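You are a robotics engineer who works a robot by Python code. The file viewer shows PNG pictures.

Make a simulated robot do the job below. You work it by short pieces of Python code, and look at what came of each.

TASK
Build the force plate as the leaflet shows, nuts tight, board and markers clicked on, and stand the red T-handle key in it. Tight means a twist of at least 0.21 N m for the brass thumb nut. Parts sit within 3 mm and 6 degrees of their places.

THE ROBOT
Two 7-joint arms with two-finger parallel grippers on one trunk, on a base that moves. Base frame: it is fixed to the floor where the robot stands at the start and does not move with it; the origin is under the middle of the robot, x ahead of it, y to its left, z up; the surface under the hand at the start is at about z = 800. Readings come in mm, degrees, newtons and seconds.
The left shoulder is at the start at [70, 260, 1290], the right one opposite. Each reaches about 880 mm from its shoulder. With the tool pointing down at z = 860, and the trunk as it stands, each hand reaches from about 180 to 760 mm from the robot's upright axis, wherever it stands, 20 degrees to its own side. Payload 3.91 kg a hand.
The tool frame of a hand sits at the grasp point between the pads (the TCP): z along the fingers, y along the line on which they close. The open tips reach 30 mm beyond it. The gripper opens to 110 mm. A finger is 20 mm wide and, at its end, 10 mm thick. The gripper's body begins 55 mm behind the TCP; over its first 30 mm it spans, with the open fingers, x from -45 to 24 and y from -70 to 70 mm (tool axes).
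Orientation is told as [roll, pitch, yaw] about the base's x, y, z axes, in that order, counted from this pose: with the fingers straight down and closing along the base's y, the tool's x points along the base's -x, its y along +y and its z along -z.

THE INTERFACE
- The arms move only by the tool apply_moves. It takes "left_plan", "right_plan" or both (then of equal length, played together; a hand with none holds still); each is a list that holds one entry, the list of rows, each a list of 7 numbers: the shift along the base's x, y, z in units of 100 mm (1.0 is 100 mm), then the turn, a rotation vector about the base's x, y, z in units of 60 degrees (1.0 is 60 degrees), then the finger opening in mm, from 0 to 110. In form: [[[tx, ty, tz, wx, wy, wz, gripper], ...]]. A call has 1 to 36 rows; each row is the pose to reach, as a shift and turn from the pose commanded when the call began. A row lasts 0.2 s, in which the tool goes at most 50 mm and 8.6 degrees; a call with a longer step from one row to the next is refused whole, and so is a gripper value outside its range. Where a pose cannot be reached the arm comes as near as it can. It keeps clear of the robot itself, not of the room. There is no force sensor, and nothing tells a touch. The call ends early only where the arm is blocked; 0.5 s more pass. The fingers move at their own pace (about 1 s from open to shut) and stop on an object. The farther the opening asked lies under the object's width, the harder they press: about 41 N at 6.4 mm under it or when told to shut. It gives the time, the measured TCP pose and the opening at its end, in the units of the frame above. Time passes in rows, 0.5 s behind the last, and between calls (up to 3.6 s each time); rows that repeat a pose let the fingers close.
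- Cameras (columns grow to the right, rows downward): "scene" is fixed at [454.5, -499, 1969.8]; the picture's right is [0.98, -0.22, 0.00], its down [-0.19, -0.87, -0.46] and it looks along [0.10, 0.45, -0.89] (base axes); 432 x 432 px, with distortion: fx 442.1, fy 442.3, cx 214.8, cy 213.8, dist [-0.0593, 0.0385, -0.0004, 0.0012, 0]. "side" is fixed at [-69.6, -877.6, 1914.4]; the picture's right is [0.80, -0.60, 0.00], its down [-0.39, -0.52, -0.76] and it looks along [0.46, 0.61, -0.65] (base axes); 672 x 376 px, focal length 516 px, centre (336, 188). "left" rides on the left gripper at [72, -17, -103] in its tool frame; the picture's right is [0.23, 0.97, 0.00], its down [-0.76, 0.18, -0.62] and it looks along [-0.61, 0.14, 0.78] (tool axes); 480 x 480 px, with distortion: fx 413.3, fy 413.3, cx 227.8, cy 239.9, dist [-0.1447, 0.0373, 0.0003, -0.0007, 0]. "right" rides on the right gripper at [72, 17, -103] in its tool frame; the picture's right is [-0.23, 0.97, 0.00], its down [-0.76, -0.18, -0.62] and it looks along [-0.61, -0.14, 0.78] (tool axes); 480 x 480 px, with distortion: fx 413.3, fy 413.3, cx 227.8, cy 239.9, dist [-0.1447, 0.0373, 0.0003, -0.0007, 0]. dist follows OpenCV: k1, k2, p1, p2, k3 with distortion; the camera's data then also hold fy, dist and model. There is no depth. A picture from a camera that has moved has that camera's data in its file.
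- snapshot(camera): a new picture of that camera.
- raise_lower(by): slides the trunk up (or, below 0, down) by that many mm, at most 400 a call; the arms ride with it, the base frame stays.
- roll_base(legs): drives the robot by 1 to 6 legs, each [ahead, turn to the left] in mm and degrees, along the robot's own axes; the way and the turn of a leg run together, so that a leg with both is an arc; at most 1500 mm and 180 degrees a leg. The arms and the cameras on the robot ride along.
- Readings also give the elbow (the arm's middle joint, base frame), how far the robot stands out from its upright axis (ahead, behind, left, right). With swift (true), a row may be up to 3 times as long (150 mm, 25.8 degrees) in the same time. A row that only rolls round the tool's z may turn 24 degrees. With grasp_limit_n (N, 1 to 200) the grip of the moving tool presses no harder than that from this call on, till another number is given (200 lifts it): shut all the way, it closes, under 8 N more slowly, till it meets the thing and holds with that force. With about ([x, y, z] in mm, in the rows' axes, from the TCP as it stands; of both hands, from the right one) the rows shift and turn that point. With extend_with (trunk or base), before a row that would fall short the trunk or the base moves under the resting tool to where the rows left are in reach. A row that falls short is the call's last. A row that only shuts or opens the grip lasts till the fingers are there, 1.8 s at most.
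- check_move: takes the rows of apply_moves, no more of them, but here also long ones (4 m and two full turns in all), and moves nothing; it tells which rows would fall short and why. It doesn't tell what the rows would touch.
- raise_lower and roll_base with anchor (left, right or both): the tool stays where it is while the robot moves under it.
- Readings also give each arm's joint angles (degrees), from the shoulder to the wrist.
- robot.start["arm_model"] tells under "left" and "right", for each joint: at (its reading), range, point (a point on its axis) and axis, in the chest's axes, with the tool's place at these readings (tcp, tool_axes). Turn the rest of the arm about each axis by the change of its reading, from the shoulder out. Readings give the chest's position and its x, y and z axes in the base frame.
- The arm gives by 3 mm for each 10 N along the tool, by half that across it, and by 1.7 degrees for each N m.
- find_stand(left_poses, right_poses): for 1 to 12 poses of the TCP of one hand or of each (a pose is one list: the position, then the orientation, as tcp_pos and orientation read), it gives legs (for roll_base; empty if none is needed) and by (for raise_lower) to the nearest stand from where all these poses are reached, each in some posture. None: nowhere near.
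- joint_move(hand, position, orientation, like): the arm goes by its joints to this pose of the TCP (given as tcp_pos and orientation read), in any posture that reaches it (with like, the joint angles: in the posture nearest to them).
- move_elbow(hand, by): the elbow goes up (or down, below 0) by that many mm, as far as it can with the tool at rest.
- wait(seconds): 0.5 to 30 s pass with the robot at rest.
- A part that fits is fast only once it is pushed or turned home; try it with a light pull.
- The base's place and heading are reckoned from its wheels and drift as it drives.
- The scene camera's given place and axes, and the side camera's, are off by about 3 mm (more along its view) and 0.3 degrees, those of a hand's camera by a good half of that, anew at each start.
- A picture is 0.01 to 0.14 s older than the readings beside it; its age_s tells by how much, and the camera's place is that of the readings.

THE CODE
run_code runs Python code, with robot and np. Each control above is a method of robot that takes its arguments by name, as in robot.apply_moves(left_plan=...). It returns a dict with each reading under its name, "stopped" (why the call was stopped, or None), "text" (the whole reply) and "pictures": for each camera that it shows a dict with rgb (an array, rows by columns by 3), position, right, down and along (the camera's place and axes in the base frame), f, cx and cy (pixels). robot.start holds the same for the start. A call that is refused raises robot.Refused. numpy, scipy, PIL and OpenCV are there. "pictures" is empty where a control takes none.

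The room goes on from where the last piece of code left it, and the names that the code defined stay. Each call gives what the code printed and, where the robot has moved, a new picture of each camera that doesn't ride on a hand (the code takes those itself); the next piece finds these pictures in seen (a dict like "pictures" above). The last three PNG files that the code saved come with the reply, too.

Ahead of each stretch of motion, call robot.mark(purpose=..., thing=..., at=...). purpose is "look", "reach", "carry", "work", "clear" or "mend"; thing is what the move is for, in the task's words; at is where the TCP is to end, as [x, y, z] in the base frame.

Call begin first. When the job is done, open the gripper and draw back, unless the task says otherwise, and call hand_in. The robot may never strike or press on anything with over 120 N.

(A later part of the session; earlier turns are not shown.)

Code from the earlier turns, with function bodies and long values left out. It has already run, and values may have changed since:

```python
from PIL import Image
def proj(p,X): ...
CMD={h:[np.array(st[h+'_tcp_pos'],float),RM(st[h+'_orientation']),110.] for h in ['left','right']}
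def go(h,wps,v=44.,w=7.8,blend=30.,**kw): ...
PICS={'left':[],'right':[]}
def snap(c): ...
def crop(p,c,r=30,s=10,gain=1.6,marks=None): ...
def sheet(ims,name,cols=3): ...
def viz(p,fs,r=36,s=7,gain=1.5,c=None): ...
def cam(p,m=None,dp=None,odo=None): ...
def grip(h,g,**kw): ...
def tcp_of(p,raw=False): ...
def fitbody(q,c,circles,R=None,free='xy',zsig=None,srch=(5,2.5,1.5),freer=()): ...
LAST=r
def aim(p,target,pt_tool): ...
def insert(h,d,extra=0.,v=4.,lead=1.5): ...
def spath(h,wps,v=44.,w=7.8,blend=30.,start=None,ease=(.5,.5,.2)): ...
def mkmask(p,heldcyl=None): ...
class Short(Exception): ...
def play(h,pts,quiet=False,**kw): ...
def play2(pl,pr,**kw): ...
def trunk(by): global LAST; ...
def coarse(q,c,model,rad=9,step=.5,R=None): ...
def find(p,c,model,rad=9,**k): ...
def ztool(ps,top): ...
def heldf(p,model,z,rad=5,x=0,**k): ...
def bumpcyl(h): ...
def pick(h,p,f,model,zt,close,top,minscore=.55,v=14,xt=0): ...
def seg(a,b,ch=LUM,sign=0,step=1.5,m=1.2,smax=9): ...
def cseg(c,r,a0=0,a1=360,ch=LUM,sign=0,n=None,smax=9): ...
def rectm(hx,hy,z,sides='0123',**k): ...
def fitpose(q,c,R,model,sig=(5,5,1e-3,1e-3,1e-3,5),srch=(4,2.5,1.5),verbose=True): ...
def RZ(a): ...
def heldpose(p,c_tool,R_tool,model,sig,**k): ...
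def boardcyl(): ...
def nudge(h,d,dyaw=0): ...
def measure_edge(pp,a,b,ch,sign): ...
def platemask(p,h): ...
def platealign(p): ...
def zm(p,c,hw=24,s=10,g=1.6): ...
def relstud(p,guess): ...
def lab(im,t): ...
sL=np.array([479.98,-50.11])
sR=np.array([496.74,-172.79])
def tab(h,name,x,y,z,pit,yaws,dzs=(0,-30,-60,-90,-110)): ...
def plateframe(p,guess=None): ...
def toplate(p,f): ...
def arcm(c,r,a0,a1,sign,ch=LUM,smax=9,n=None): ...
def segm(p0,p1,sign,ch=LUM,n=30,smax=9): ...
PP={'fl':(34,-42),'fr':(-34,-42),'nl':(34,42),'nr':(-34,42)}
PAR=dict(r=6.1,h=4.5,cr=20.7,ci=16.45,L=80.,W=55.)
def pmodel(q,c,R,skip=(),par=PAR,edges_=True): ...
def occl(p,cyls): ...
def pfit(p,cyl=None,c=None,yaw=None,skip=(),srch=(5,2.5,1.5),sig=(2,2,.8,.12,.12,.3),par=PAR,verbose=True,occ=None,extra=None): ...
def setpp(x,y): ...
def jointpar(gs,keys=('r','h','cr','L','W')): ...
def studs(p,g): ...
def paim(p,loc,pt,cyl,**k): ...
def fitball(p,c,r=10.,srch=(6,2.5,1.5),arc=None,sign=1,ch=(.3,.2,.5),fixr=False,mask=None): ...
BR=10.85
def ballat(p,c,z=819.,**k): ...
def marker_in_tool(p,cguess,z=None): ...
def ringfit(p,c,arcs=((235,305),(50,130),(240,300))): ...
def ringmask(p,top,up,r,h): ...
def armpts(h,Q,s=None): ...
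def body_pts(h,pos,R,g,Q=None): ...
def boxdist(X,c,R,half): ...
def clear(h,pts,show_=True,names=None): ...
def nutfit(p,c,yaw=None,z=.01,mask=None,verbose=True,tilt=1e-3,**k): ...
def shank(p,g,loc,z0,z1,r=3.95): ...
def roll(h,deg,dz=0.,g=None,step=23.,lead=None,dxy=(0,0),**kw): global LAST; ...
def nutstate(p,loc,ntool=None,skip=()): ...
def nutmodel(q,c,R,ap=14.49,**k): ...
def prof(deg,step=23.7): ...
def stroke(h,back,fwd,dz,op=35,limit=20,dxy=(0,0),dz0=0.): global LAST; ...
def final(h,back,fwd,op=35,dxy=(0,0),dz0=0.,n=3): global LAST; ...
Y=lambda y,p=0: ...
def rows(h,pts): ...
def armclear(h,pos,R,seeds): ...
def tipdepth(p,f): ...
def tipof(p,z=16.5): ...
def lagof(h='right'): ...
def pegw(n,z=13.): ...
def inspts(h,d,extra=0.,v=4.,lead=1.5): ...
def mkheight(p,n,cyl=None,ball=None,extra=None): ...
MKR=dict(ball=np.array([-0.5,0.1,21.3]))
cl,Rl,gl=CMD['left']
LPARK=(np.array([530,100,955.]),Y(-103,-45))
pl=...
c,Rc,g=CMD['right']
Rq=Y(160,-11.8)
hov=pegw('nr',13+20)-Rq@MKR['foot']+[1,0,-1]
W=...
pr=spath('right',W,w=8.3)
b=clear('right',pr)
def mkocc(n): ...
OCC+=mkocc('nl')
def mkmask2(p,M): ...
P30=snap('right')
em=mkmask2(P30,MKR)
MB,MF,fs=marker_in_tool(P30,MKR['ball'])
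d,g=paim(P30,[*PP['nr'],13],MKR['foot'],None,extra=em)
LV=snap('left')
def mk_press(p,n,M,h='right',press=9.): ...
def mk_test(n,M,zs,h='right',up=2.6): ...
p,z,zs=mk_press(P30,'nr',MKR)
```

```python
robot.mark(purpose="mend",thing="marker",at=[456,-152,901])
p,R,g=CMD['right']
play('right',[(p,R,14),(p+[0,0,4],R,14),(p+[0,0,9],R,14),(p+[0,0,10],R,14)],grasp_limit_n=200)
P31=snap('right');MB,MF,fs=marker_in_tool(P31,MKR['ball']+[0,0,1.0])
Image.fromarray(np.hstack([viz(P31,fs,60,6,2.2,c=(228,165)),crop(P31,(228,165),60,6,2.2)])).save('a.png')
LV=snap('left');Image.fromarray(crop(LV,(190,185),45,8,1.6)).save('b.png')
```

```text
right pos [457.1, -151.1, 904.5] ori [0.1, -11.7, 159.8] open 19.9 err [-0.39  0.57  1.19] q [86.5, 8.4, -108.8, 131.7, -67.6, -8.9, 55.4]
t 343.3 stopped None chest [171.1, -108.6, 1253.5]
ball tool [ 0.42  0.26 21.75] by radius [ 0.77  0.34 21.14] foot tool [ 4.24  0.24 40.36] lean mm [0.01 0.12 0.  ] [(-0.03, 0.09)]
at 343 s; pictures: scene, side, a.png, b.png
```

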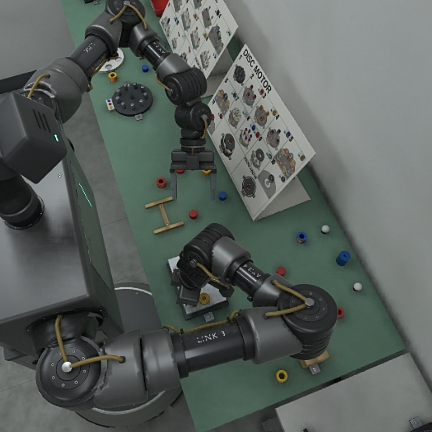

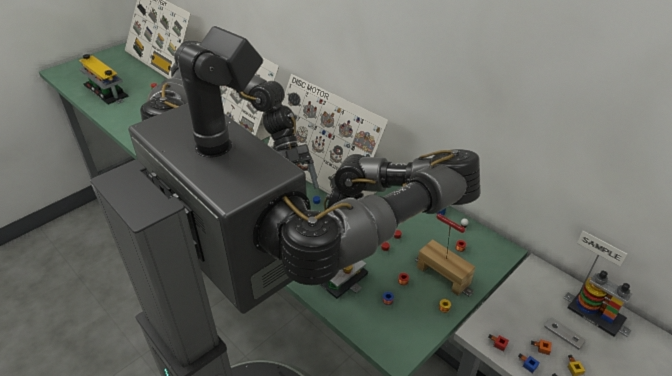

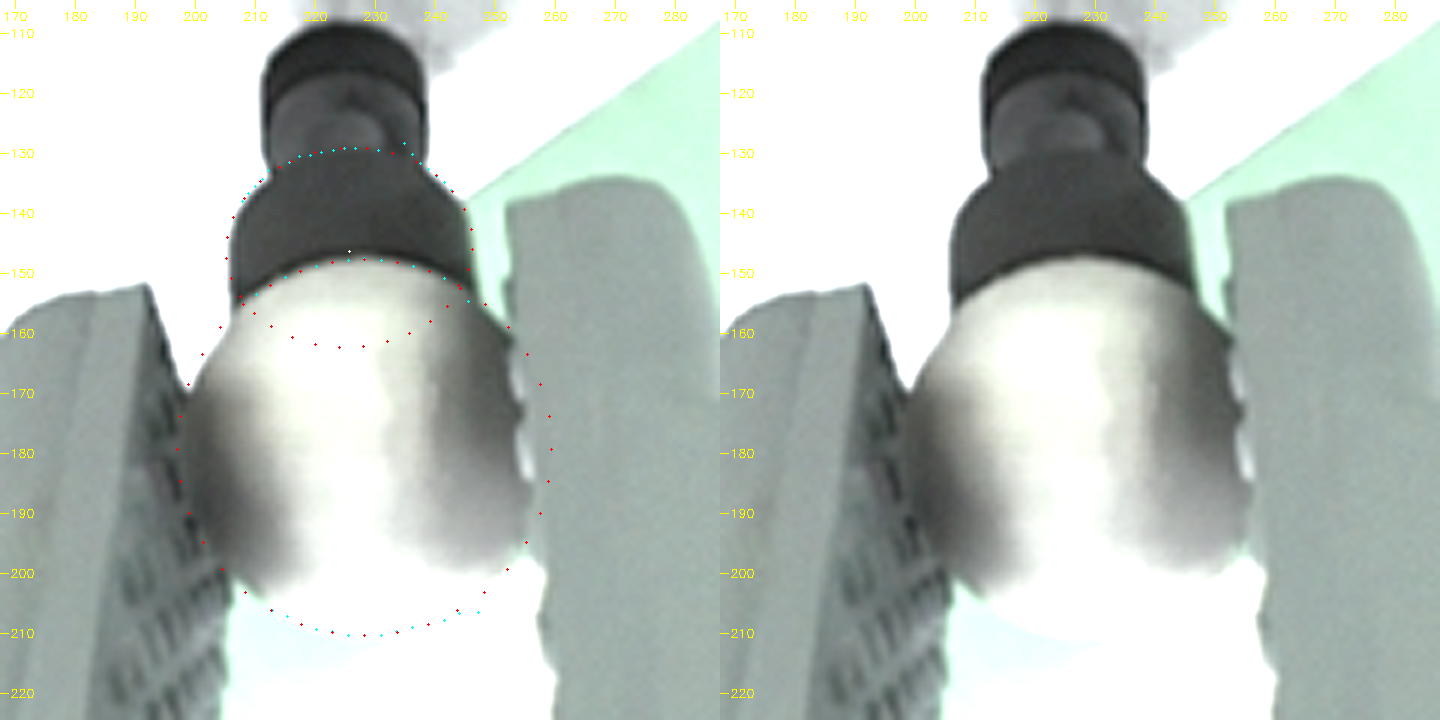

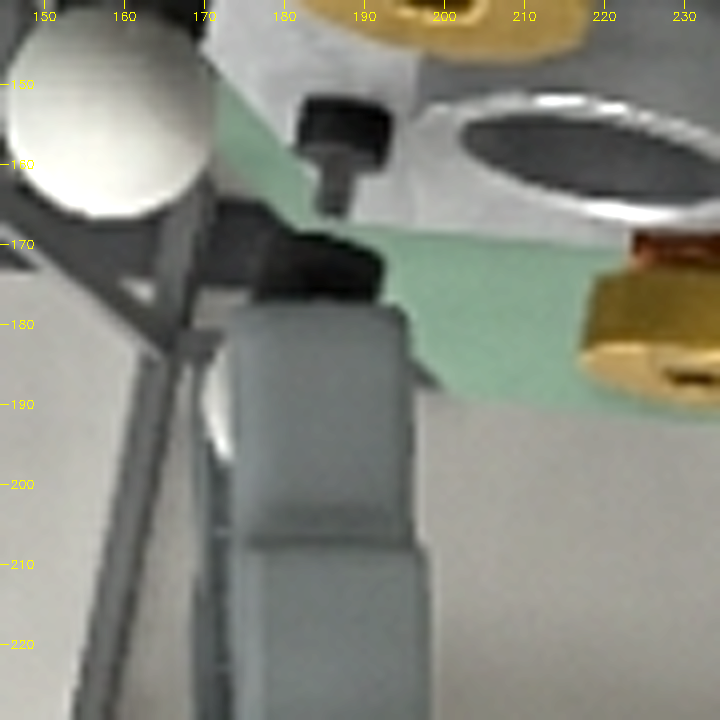

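```python
def mk_test(n,M,zs,h='right',up=1.3):
    p,R,g=CMD[h];xy=p[:2];em=mkmask2(snap(h),M)
    play(h,[(np.r_[xy,zs-4],R,g),(np.r_[xy,zs-.5],R,g),(np.r_[xy,zs-.5],R,26)],quiet=True)
    pa=snap(h);a=mkheight(pa,n,None,M['ball'],extra=em)
    grip(h,0,grasp_limit_n=1)
    pb=snap(h);b=mkheight(pb,n,None,M['ball'],extra=em)
    play(h,[(np.r_[xy,zs-.5+up*.5],R,0),(np.r_[xy,zs-.5+up],R,0)])
    pc=snap(h);c=mkheight(pc,n,None,M['ball'],extra=em)
    Image.fromarray(np.hstack([crop(p,(230,170),60,5,1.5) for p in (pa,pb,pc)])).save('b.png');return a[0],b[0],c[0]
MKR['ball']=np.array([0.3,0.25,21.95]);MKR['foot']=np.array([4.1,0.24,40.55])
p,z,zs=mk_press(P31,'nr',MKR)
if zs is not None and z<25.3: print(mk_test('nr',MKR,zs))
```

```text
to go [-0.73  0.26 -3.35] tilt [ -0.28 -11.66]
right pos [456.2, -151.9, 901.2] ori [0.1, -11.7, 159.8] open 19.9 err [-0.56 -0.49  1.24] q [86.0, 8.2, -109.1, 131.4, -67.6, -9.3, 55.2]
t 344.3 stopped None chest [171.2, -108.8, 1253.5]
pose [ 488.16 -111.42  845.23] yaw 97.84 x [ 0.12  0.68  0.23  0.    0.02 -0.06] res [0.01, -0.06, -0.03, -0.09, 0.07]
to go [ 0.22 -0.16 -2.39] tilt [ -0.18 -11.8 ]
right pos [456.4, -153.1, 891.9] ori [0.0, -12.0, 159.9] open 20.1 err [-0.58 -1.53 10.33] q [84.7, 8.7, -109.6, 129.7, -67.3, -9.8, 52.9]
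t 345.9 stopped None chest [168.2, -110.4, 1254.3]
ball over plate 24.80 (miss 0.1 px) TCP over plate 47.12  ball uv [228.4 179.9] res 0.06
ball over plate 24.95 (miss 0.3 px) TCP over plate 46.14  ball uv [229.7 182.2] res 0.04
right pos [457.4, -152.3, 891.0] ori [-0.2, -11.8, 160.0] open 21.2 err [ 0.42 -0.73  0.93] q [84.5, 8.6, -109.7, 130.3, -67.6, -10.7, 53.5]
t 348.7 stopped None chest [170.4, -110.8, 1253.6]
ball over plate 24.75 (miss 0.2 px) TCP over plate 45.81  ball uv [228.6 182.4] res 0.08
right pos [457.2, -152.5, 891.0] ori [-0.3, -11.7, 159.9] open 21.5 err [ 0.22 -0.93 -0.37] q [84.6, 8.5, -109.7, 130.6, -67.7, -10.9, 54.0]
t 349.3 stopped None chest [171.2, -108.5, 1252.4]
ball over plate 24.85 (miss 0.6 px) TCP over plate 46.72  ball uv [228.4 181.4] res 0.03
(np.float64(24.950000000000003), np.float64(24.75), np.float64(24.85))
at 349 s; pictures: scene, side, a.png, b.png
```

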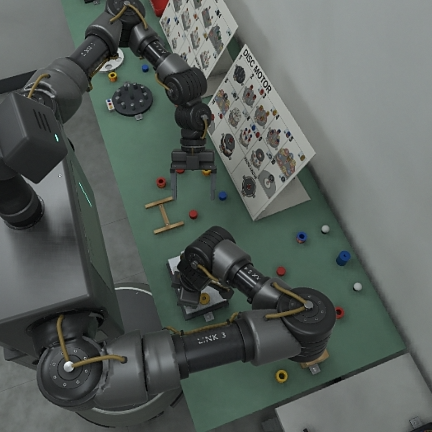

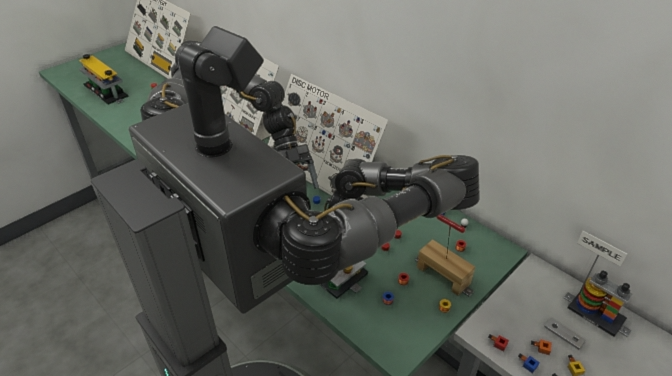

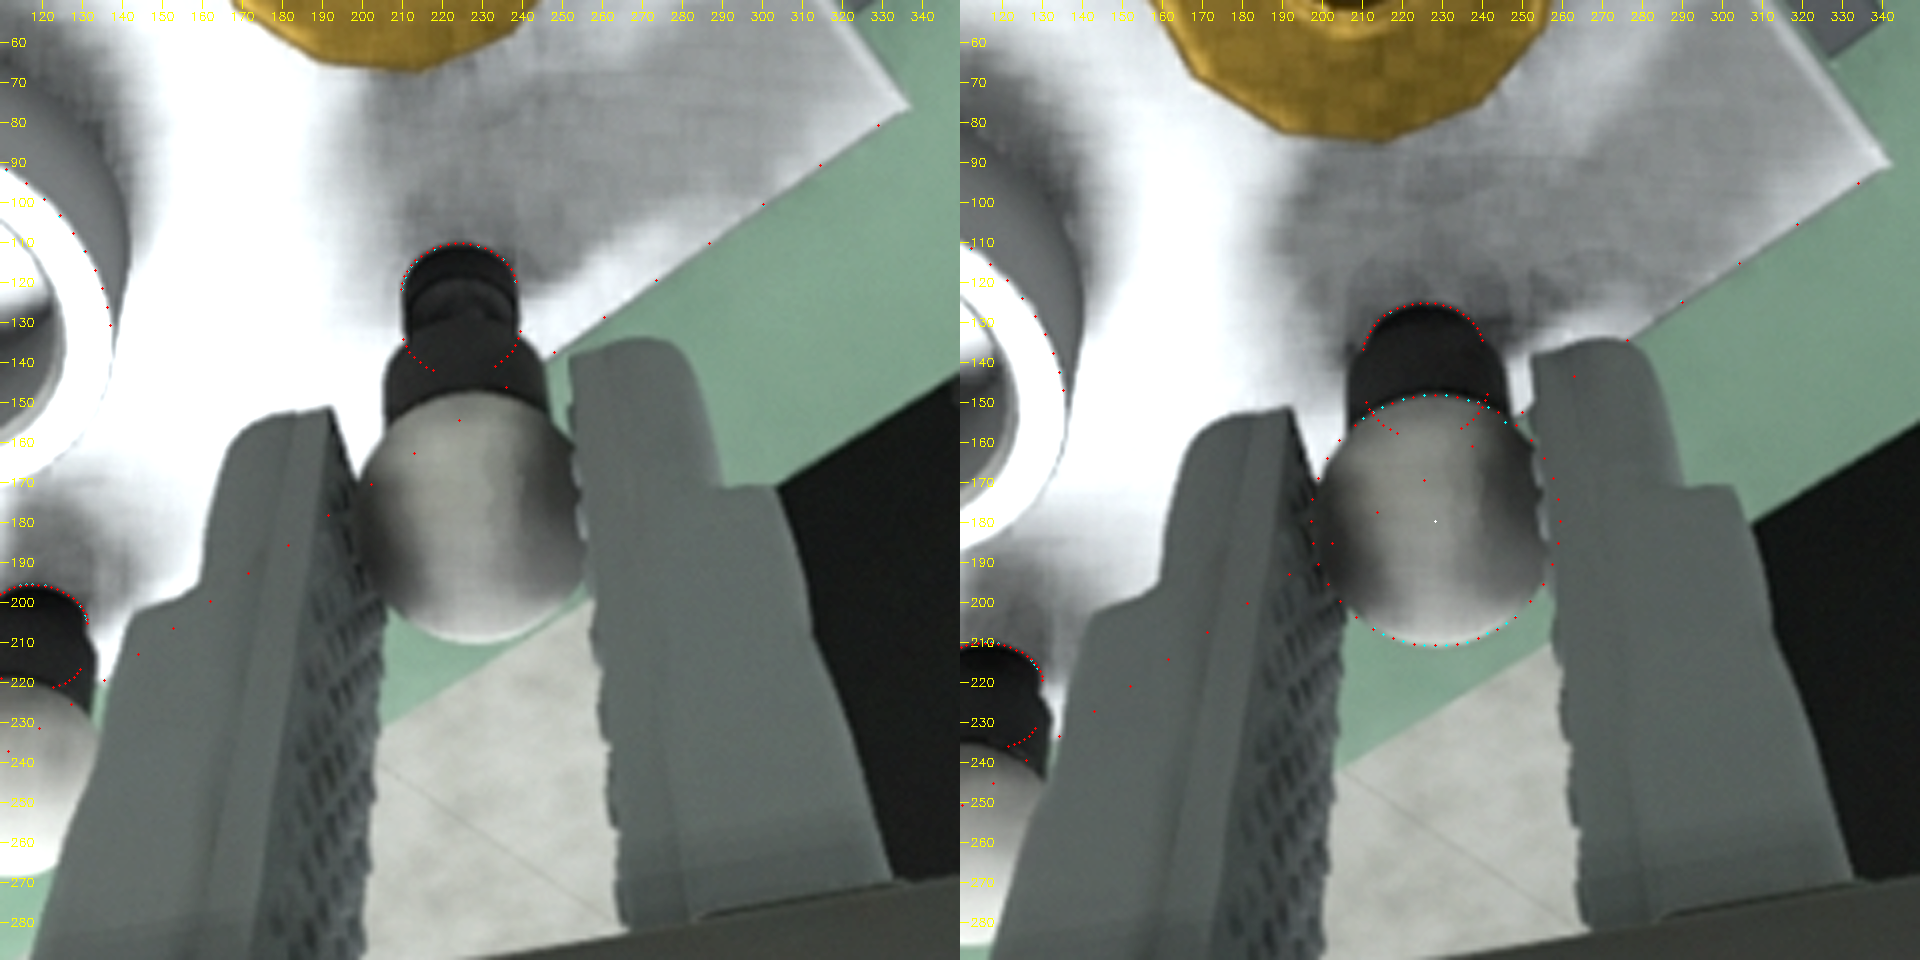

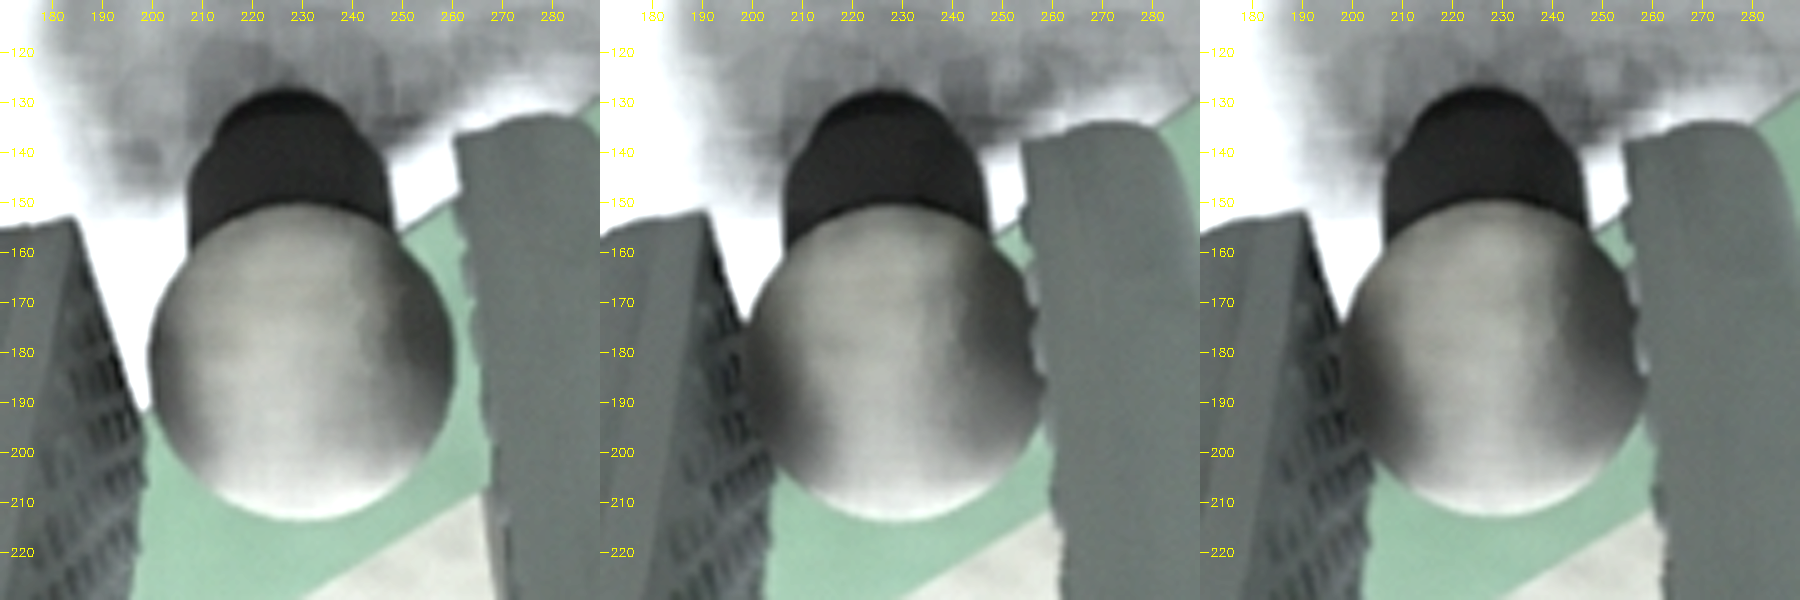

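```python
def mkrel(p,n,M):
    em=mkmask2(p,M);g=pfit(p,None,verbose=False,extra=em);q=cam(p);A=g['c']+g['R']@np.array([*PP[n],0]);t,Rt=tcp_of(p)
    b=fitball(p,A+[0,0,24.85],BR,mask=mkmask(p),srch=(4,2.5,1.5),arc=[(235,305),(50,130)],fixr=True)
    v=proj(q,A)-b['uv'];an=np.degrees(np.arctan2(v[1],v[0]))%360
    f=fitbody(q,A,[dict(r=PAR['r'],dz=0,sign=-1,arc=[(an-55,an+55)])],srch=(2,1.5))
    print(p['id'],'open',p['open'],'ball-base px',np.round(b['uv']-f['uv'],2),'expected',np.round(proj(q,f['c']+[0,0,24.85])-f['uv'],2),'base uv',np.round(f['uv'],2))
for p in PICS['right'][-14:]:
    try: mkrel(p,'nr',MKR)
    except Exception as e: print(p['id'],'-')
```

```text
82 open 19.5 ball-base px [-3.36 37.43] expected [ 2.46 33.5 ] base uv [225.52 104.92]
83 open 19.5 ball-base px [ 6.84 36.26] expected [ 2.18 39.27] base uv [220.79 126.22]
84 open 19.5 ball-base px [ 2.92 42.11] expected [ 2.89 42.38] base uv [226.04 139.85]
85 open 19.5 ball-base px [ 2.87 42.15] expected [ 2.89 42.38] base uv [226.06 139.83]
86 open 25.7 ball-base px [ 2.85 42.66] expected [ 2.94 42.35] base uv [226.78 139.8 ]
87 open 21.3 ball-base px [ 2.88 42.79] expected [ 2.96 42.37] base uv [226.08 140.21]
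88 open 21.4 ball-base px [ 4.42 44.69] expected [ 2.57 41.05] base uv [223.72 133.93]
89 open 19.9 ball-base px [-0.66 37.3 ] expected [ 2.59 37.49] base uv [224.57 120.35]
90 open 19.9 ball-base px [ 1.87 36.34] expected [ 2.77 38.69] base uv [224.38 122.99]
91 open 20.1 ball-base px [ 2.9  41.75] expected [ 2.91 42.14] base uv [225.64 137.88]
92 open 20.1 ball-base px [ 2.94 41.74] expected [ 2.91 42.15] base uv [225.6 137.9]
93 open 25.5 ball-base px [ 3.06 42.71] expected [ 3.08 42.23] base uv [226.77 139.81]
94 open 21.2 ball-base px [ 2.85 42.34] expected [ 2.56 42.46] base uv [226.02 140.08]
95 open 21.5 ball-base px [ 2.72 42.52] expected [ 2.46 42.01] base uv [225.82 139.3 ]
at 349 s; pictures: none, as the robot has not moved
```

```python
OCC+=mkocc('nr');mk3=np.array([913.9,-219.7,819.])
R3=Y(8,-20);T3=mk3-R3@np.array([0,0,21.]);c,Rc,g=CMD['right']
W=[(c+[1,0,42],Y(152,-12),None,24),([590,-118,935],Y(92,-15),37),([735,-118,930],Y(36,-19),None),([860,-190,912],Y(10,-20),None),(T3+[-3,0,56],R3,None,30),(T3+[0,0,36],None,None,16)]
pr=spath('right',W,start=(c,Rc,32),w=8.4);b=clear('right',pr);print(robot.check_move(right_plan=[rows('right',pr+[(T3,R3,37)])])['text'])
```

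```text
24 rows {'key': (42, 'cam', 18), 'holder': (67, 'cam', 23), 'wall': (28, 'body', 23), 'tent': (98, 'body', 15)} end q [  83.   11. -106.   49.  -56.   -7.  127.]
every row is in reach
at 349 s; pictures: scene, side
```

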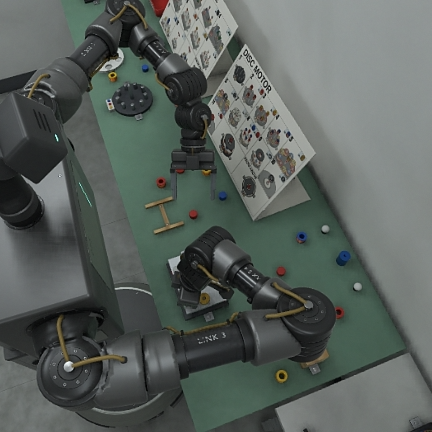

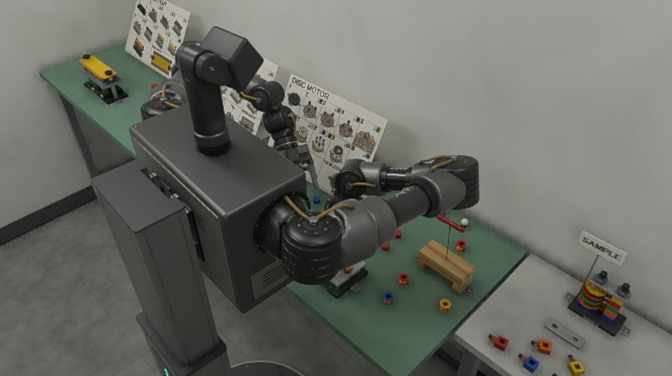

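```python
robot.mark(purpose="clear",thing="marker",at=[457,-152,935])
grip('right',32,grasp_limit_n=200)
pchk=snap('right');mkrel(pchk,'nr',MKR)
robot.mark(purpose="reach",thing="marker",at=[907,-221,839])
play('right',pr)
PM3=snap('right');b3=ballat(PM3,mk3);print(LAST['right_elbow'])
LV2=snap('left')
Image.fromarray(viz(PM3,b3,240,2,1.2,c=(240,240))).save('a.png')
Image.fromarray(crop(LV2,(215,140),100,5,1.4)).save('b.png')
```

```text
right pos [455.5, -150.9, 892.9] ori [-0.3, -11.7, 160.0] open 31.9 err [-1.48  0.67  1.53] q [84.7, 8.4, -109.6, 130.8, -67.7, -10.8, 54.2]
t 349.9 stopped None chest [170.4, -109.1, 1253.5]
96 open 31.9 ball-base px [ 2.37 41.57] expected [ 2.27 41.44] base uv [224.15 134.74]
right pos [907.1, -219.5, 876.0] ori [-0.3, -19.9, 8.3] open 37.3 err [0.31 1.2  1.27] q [82.1, 10.3, -104.5, 47.5, -57.1, -7.2, 125.5]
t 355.2 stopped None chest [170.8, -109.2, 1253.1]
ball [ 914.08 -217.64  819.  ] r 10.90 res 0.05 tool [14.25  0.54 55.56]
[637.8, -369.0, 1193.6]
at 355 s; pictures: scene, side, a.png, b.png
```

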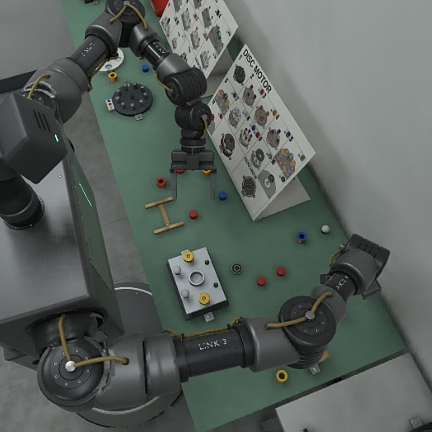

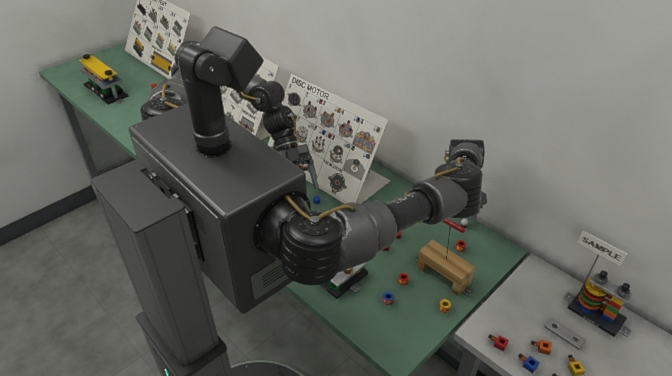

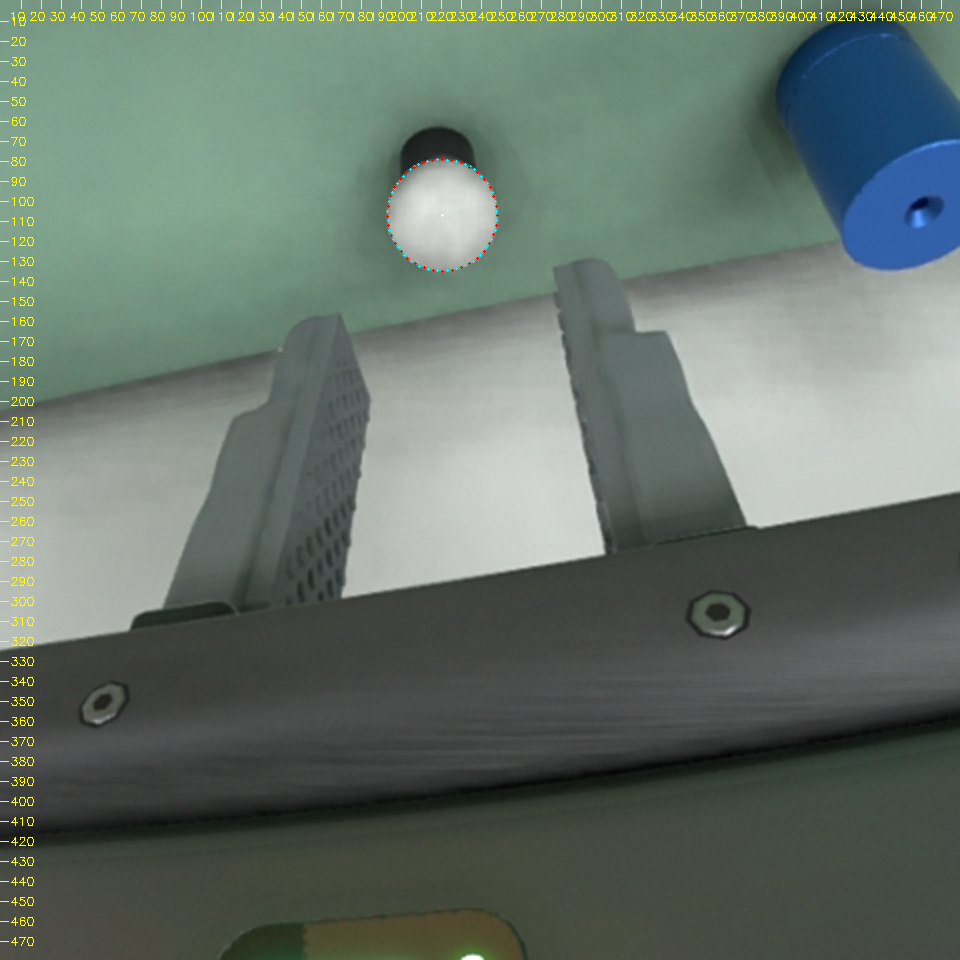

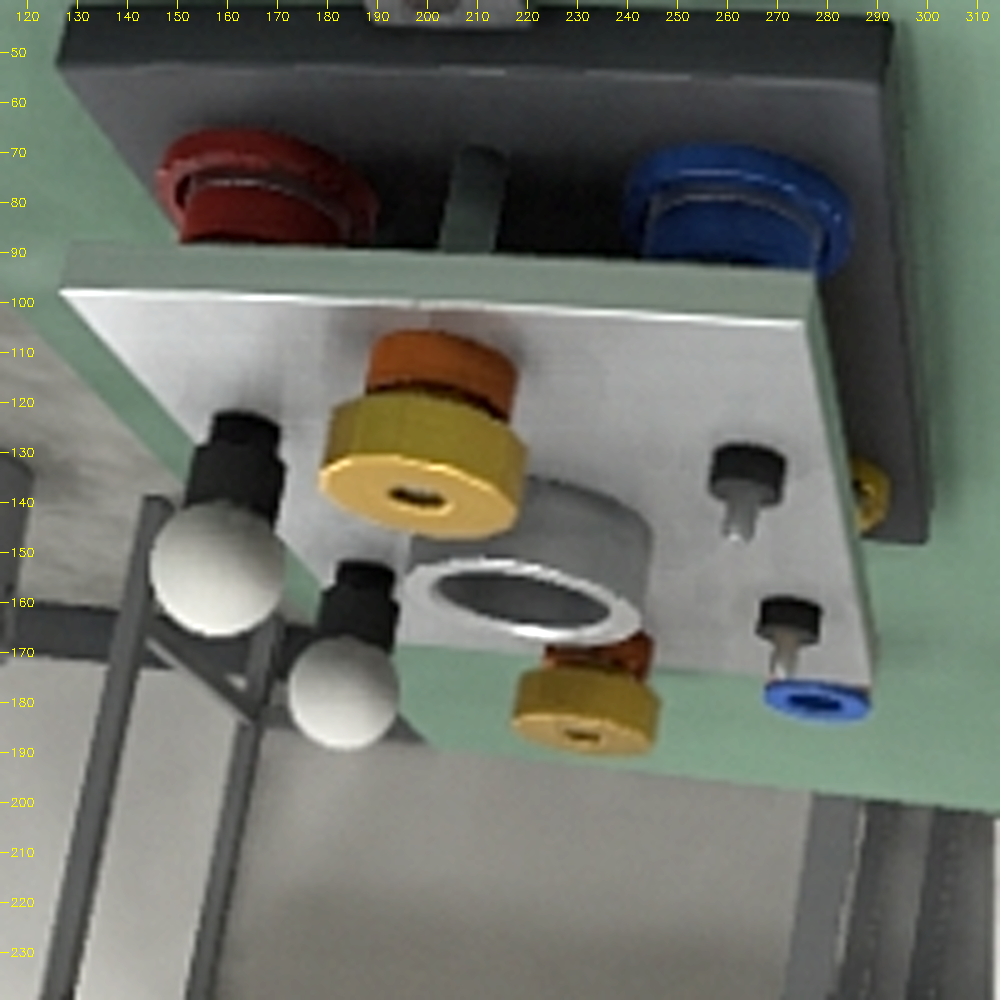

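```python
def mk_pick(p,b,h='right'):
    d=aim(p,b['c']+[0,0,9],[0,0.1,21]);go(h,[(CMD[h][0]+d,None,None,14)])
    p1=snap(h);b=ballat(p1,b['c']);d=aim(p1,b['c'],[0,0.1,21]);insert(h,d*[.75,.75,1],0,v=4,lead=3)
    p2=snap(h);b=ballat(p2,b['c'])
    if abs(b['tool'][1]-.1)>0.9:
        nudge(h,CMD[h][1][:,1]*(b['tool'][1]-.1)*.9+[0,0,-.7]);p2=snap(h);b=ballat(p2,b['c'])
    if abs(b['tool'][1]-.1)>1.3 or abs(b['tool'][0])>3.5: Image.fromarray(viz(p2,b,60,6,1.3)).save('a.png');raise Short('off centre')
    grip(h,14);p3=snap(h);MB,MF,fs=marker_in_tool(p3,b['tool'],z=819.);t,Rt=tcp_of(p3)
    sheet([viz(p2,b,60,6,1.3),viz(p3,fs,60,6,1.3)],'a.png',2)
    return dict(ball=MB,foot=MF,up=Rt.T@np.array([0,0,1.]))
MK3=mk_pick(PM3,b3);print(MK3)
```

```text
to go [ -1.63  -0.18 -28.35] tilt [ -0.62 -19.9 ]
right pos [903.6, -222.4, 847.7] ori [-0.3, -19.9, 8.3] open 37.3 err [-1.56 -1.52  1.31] q [79.3, 9.7, -104.8, 45.2, -54.5, -7.6, 123.9]
t 356.3 stopped None chest [170.7, -109.2, 1253.1]
ball [ 913.32 -218.29  819.  ] r 10.89 res 0.08 tool [ 1.77  1.96 30.28]
to go [ 1.23  1.97 -9.34] tilt [ -0.57 -19.96]
right pos [905.6, -220.4, 839.1] ori [-0.3, -19.9, 8.3] open 37.3 err [-0.48 -1.    2.06] q [78.4, 8.9, -105.1, 43.2, -53.6, -7.2, 123.1]
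t 357.2 stopped None chest [170.7, -109.1, 1253.1]
ball [ 913.09 -219.28  819.  ] r 10.85 res 0.17 tool [-0.19  0.84 21.63]
right pos [905.2, -220.8, 839.7] ori [-0.3, -19.9, 8.3] open 19.8 err [-0.88 -1.4   2.66] q [78.4, 8.8, -105.1, 43.0, -53.7, -7.1, 123.0]
t 358.3 stopped None chest [170.6, -109.1, 1253.1]
ball tool [ 0.08  0.15 22.22] by radius [ 0.48  0.24 21.52] foot tool [ 6.29  0.26 40.18] lean mm [ 0.27 -0.02  0.  ] [(-0.01, 0.05)]
{'ball': array([ 0.08,  0.15, 22.22]), 'foot': array([ 6.29,  0.26, 40.18]), 'up': array([-0.34, -0.01, -0.94])}
at 358 s; pictures: scene, side, a.png
```

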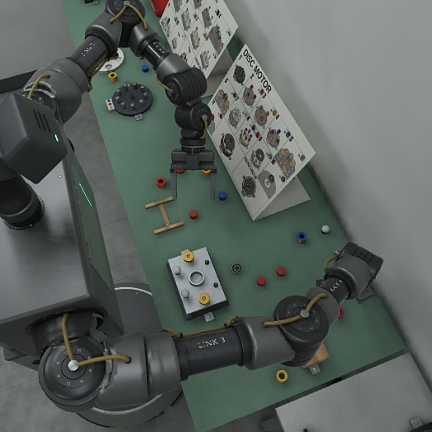

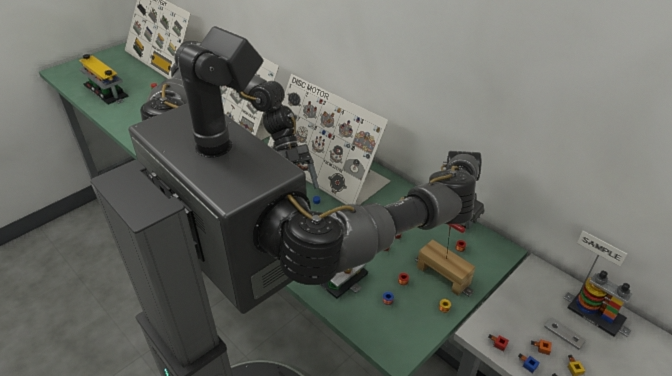

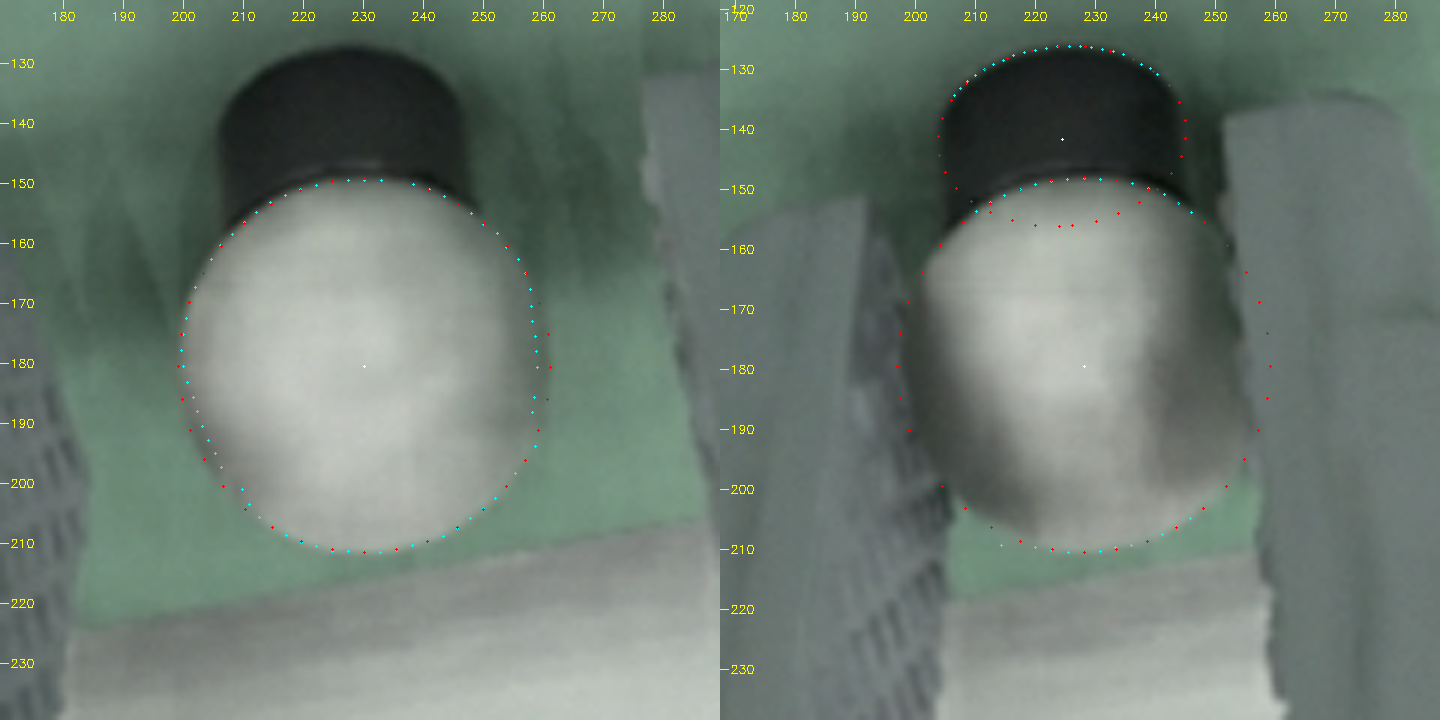

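```python
MK3['ball']=np.array([0.2,0.17,22.0]);MK3['foot']=np.array([6.5,0.27,39.95])
c,Rc,g=CMD['right'];Rq=Y(45,-20);hov=pegw('fr',13+20)-Rq@MK3['foot']+[1,0.5,-1]
W=[(c+[-4,1,50],None,None,22),([858,-185,915],Y(10,-20),None),([735,-118,930],Y(22,-20),None),([590,-130,940],Y(40,-20),None),(hov+[3,0,18],Rq,None,30),(hov,None,None,14)]
pr=spath('right',W,w=8.3);b=clear('right',pr);assert b['key'][0]>30
robot.mark(purpose="carry",thing="marker",at=[530,-144,890])
play('right',pr)
P32=snap('right');MB,MF,fs=marker_in_tool(P32,MK3['ball'])
Image.fromarray(viz(P32,[pfit(P32,None,extra=mkmask2(P32,MK3))]+fs,240,2,1.2,c=(240,240))).save('c.png')
assert np.linalg.norm(MF-MK3['foot'])<1
p,z,zs=mk_press(P32,'fr',MK3)
if zs is not None and z<25.3:
    print(mk_test('fr',MK3,zs))
    for p in PICS['right'][-5:]: mkrel(p,'fr',MK3)
```

```text
ik 11 7.8 [  84.   14. -100.  134.  -81.  -31.  169.]
  ik 12 10.5 [  83.   14. -101.  136.  -81.  -33.  169.]
  ik 13 9.6 [  82.   14. -101.  136.  -81.  -34.  169.]
  ik 14 9.2 [  81.   13. -102.  136.  -81.  -35.  169.]
15 rows {'key': (45, 'body', 5), 'holder': (45, 'cam', 0), 'wall': (29, 'body', 0), 'tent': (101, 'body', 6)} end q [  81.   13. -102.  136.  -81.  -35.  169.]
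right pos [529.0, -147.4, 916.9] ori [-0.1, -19.8, 45.0] open 19.8 err [-2.07 -2.94  0.14] q [113.6, -11.8, -147.1, 136.7, -24.5, -38.7, 172.8]
t 362.4 stopped None chest [170.4, -109.6, 1252.4]
ball tool [ 0.35  0.21 21.94] by radius [ 0.76  0.31 21.22] foot tool [ 6.43  0.23 39.95] lean mm [0.38 0.23 0.  ] [(0.0, 0.03)]
pose [ 489.4  -110.15  844.98] yaw 97.78 x [ 1.21 -0.73 -0.02  0.01  0.01 -0.12] res [0.1, -0.43, -0.33, 0.14, -0.37, -0.43, -0.23, 0.22, 0.28]
to go [  0.96   3.08 -17.96] tilt [ -0.39 -19.94]
right pos [531.8, -143.4, 899.0] ori [-0.2, -20.0, 45.0] open 19.8 err [-0.23 -2.02  0.2 ] q [108.1, -9.4, -144.5, 134.1, -30.1, -39.6, 172.1]
t 363.7 stopped None chest [170.4, -109.2, 1252.6]
pose [ 490.24 -110.34  845.85] yaw 97.71 x [ 0.91 -1.53  0.85  0.02  0.02 -0.19] res [0.12, -0.49, -0.35, 0.23, 0.06, -0.28, 0.3, 0.32]
to go [-0.35 -1.41 -2.83] tilt [ -0.38 -19.97]
right pos [529.6, -144.6, 891.2] ori [-0.2, -20.5, 45.1] open 19.9 err [-2.09 -1.81 11.23] q [100.6, -1.8, -135.1, 133.9, -44.7, -41.1, 171.9]
t 365.6 stopped None chest [167.3, -110.4, 1250.7]
ball over plate 25.05 (miss 1.0 px) TCP over plate 46.84  ball uv [228.3 180. ] res 0.38
ball over plate 25.10 (miss 0.9 px) TCP over plate 46.15  ball uv [225.7 181.1] res 0.36
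right pos [530.0, -144.1, 889.1] ori [-0.4, -19.7, 44.7] open 21.1 err [-1.69 -1.31  0.63] q [97.9, -0.1, -131.6, 133.3, -49.9, -40.2, 172.5]
t 368.1 stopped None chest [170.4, -109.3, 1253.8]
ball over plate 25.00 (miss 1.3 px) TCP over plate 45.84  ball uv [228.1 181.3] res 0.35
right pos [529.9, -143.9, 891.5] ori [0.0, -19.9, 44.8] open 21.5 err [-1.79 -1.11  1.73] q [95.9, 1.5, -129.8, 132.9, -52.0, -40.7, 171.3]
t 369.2 stopped None chest [170.2, -109.4, 1258.3]
ball over plate 25.00 (miss 0.2 px) TCP over plate 46.11  ball uv [227.9 178.7] res 0.28
(np.float64(25.1), np.float64(25.0), np.float64(25.0))
103 open 19.9 ball-base px [ 6.13 49.8 ] expected [ 4.87 48.98] base uv [223.43 130.05]
104 open 19.9 ball-base px [ 6.1  49.83] expected [ 4.87 48.98] base uv [223.44 130.05]
105 open 26.0 ball-base px [ 5.25 49.38] expected [ 4.4  48.65] base uv [221.33 131.69]
106 open 21.1 ball-base px [ 5.56 49.7 ] expected [ 4.63 48.77] base uv [223.75 131.69]
107 open 21.5 ball-base px [ 5.3  49.34] expected [ 4.89 48.71] base uv [223.16 129.32]
at 369 s; pictures: scene, side, c.png, a.png, b.png
```

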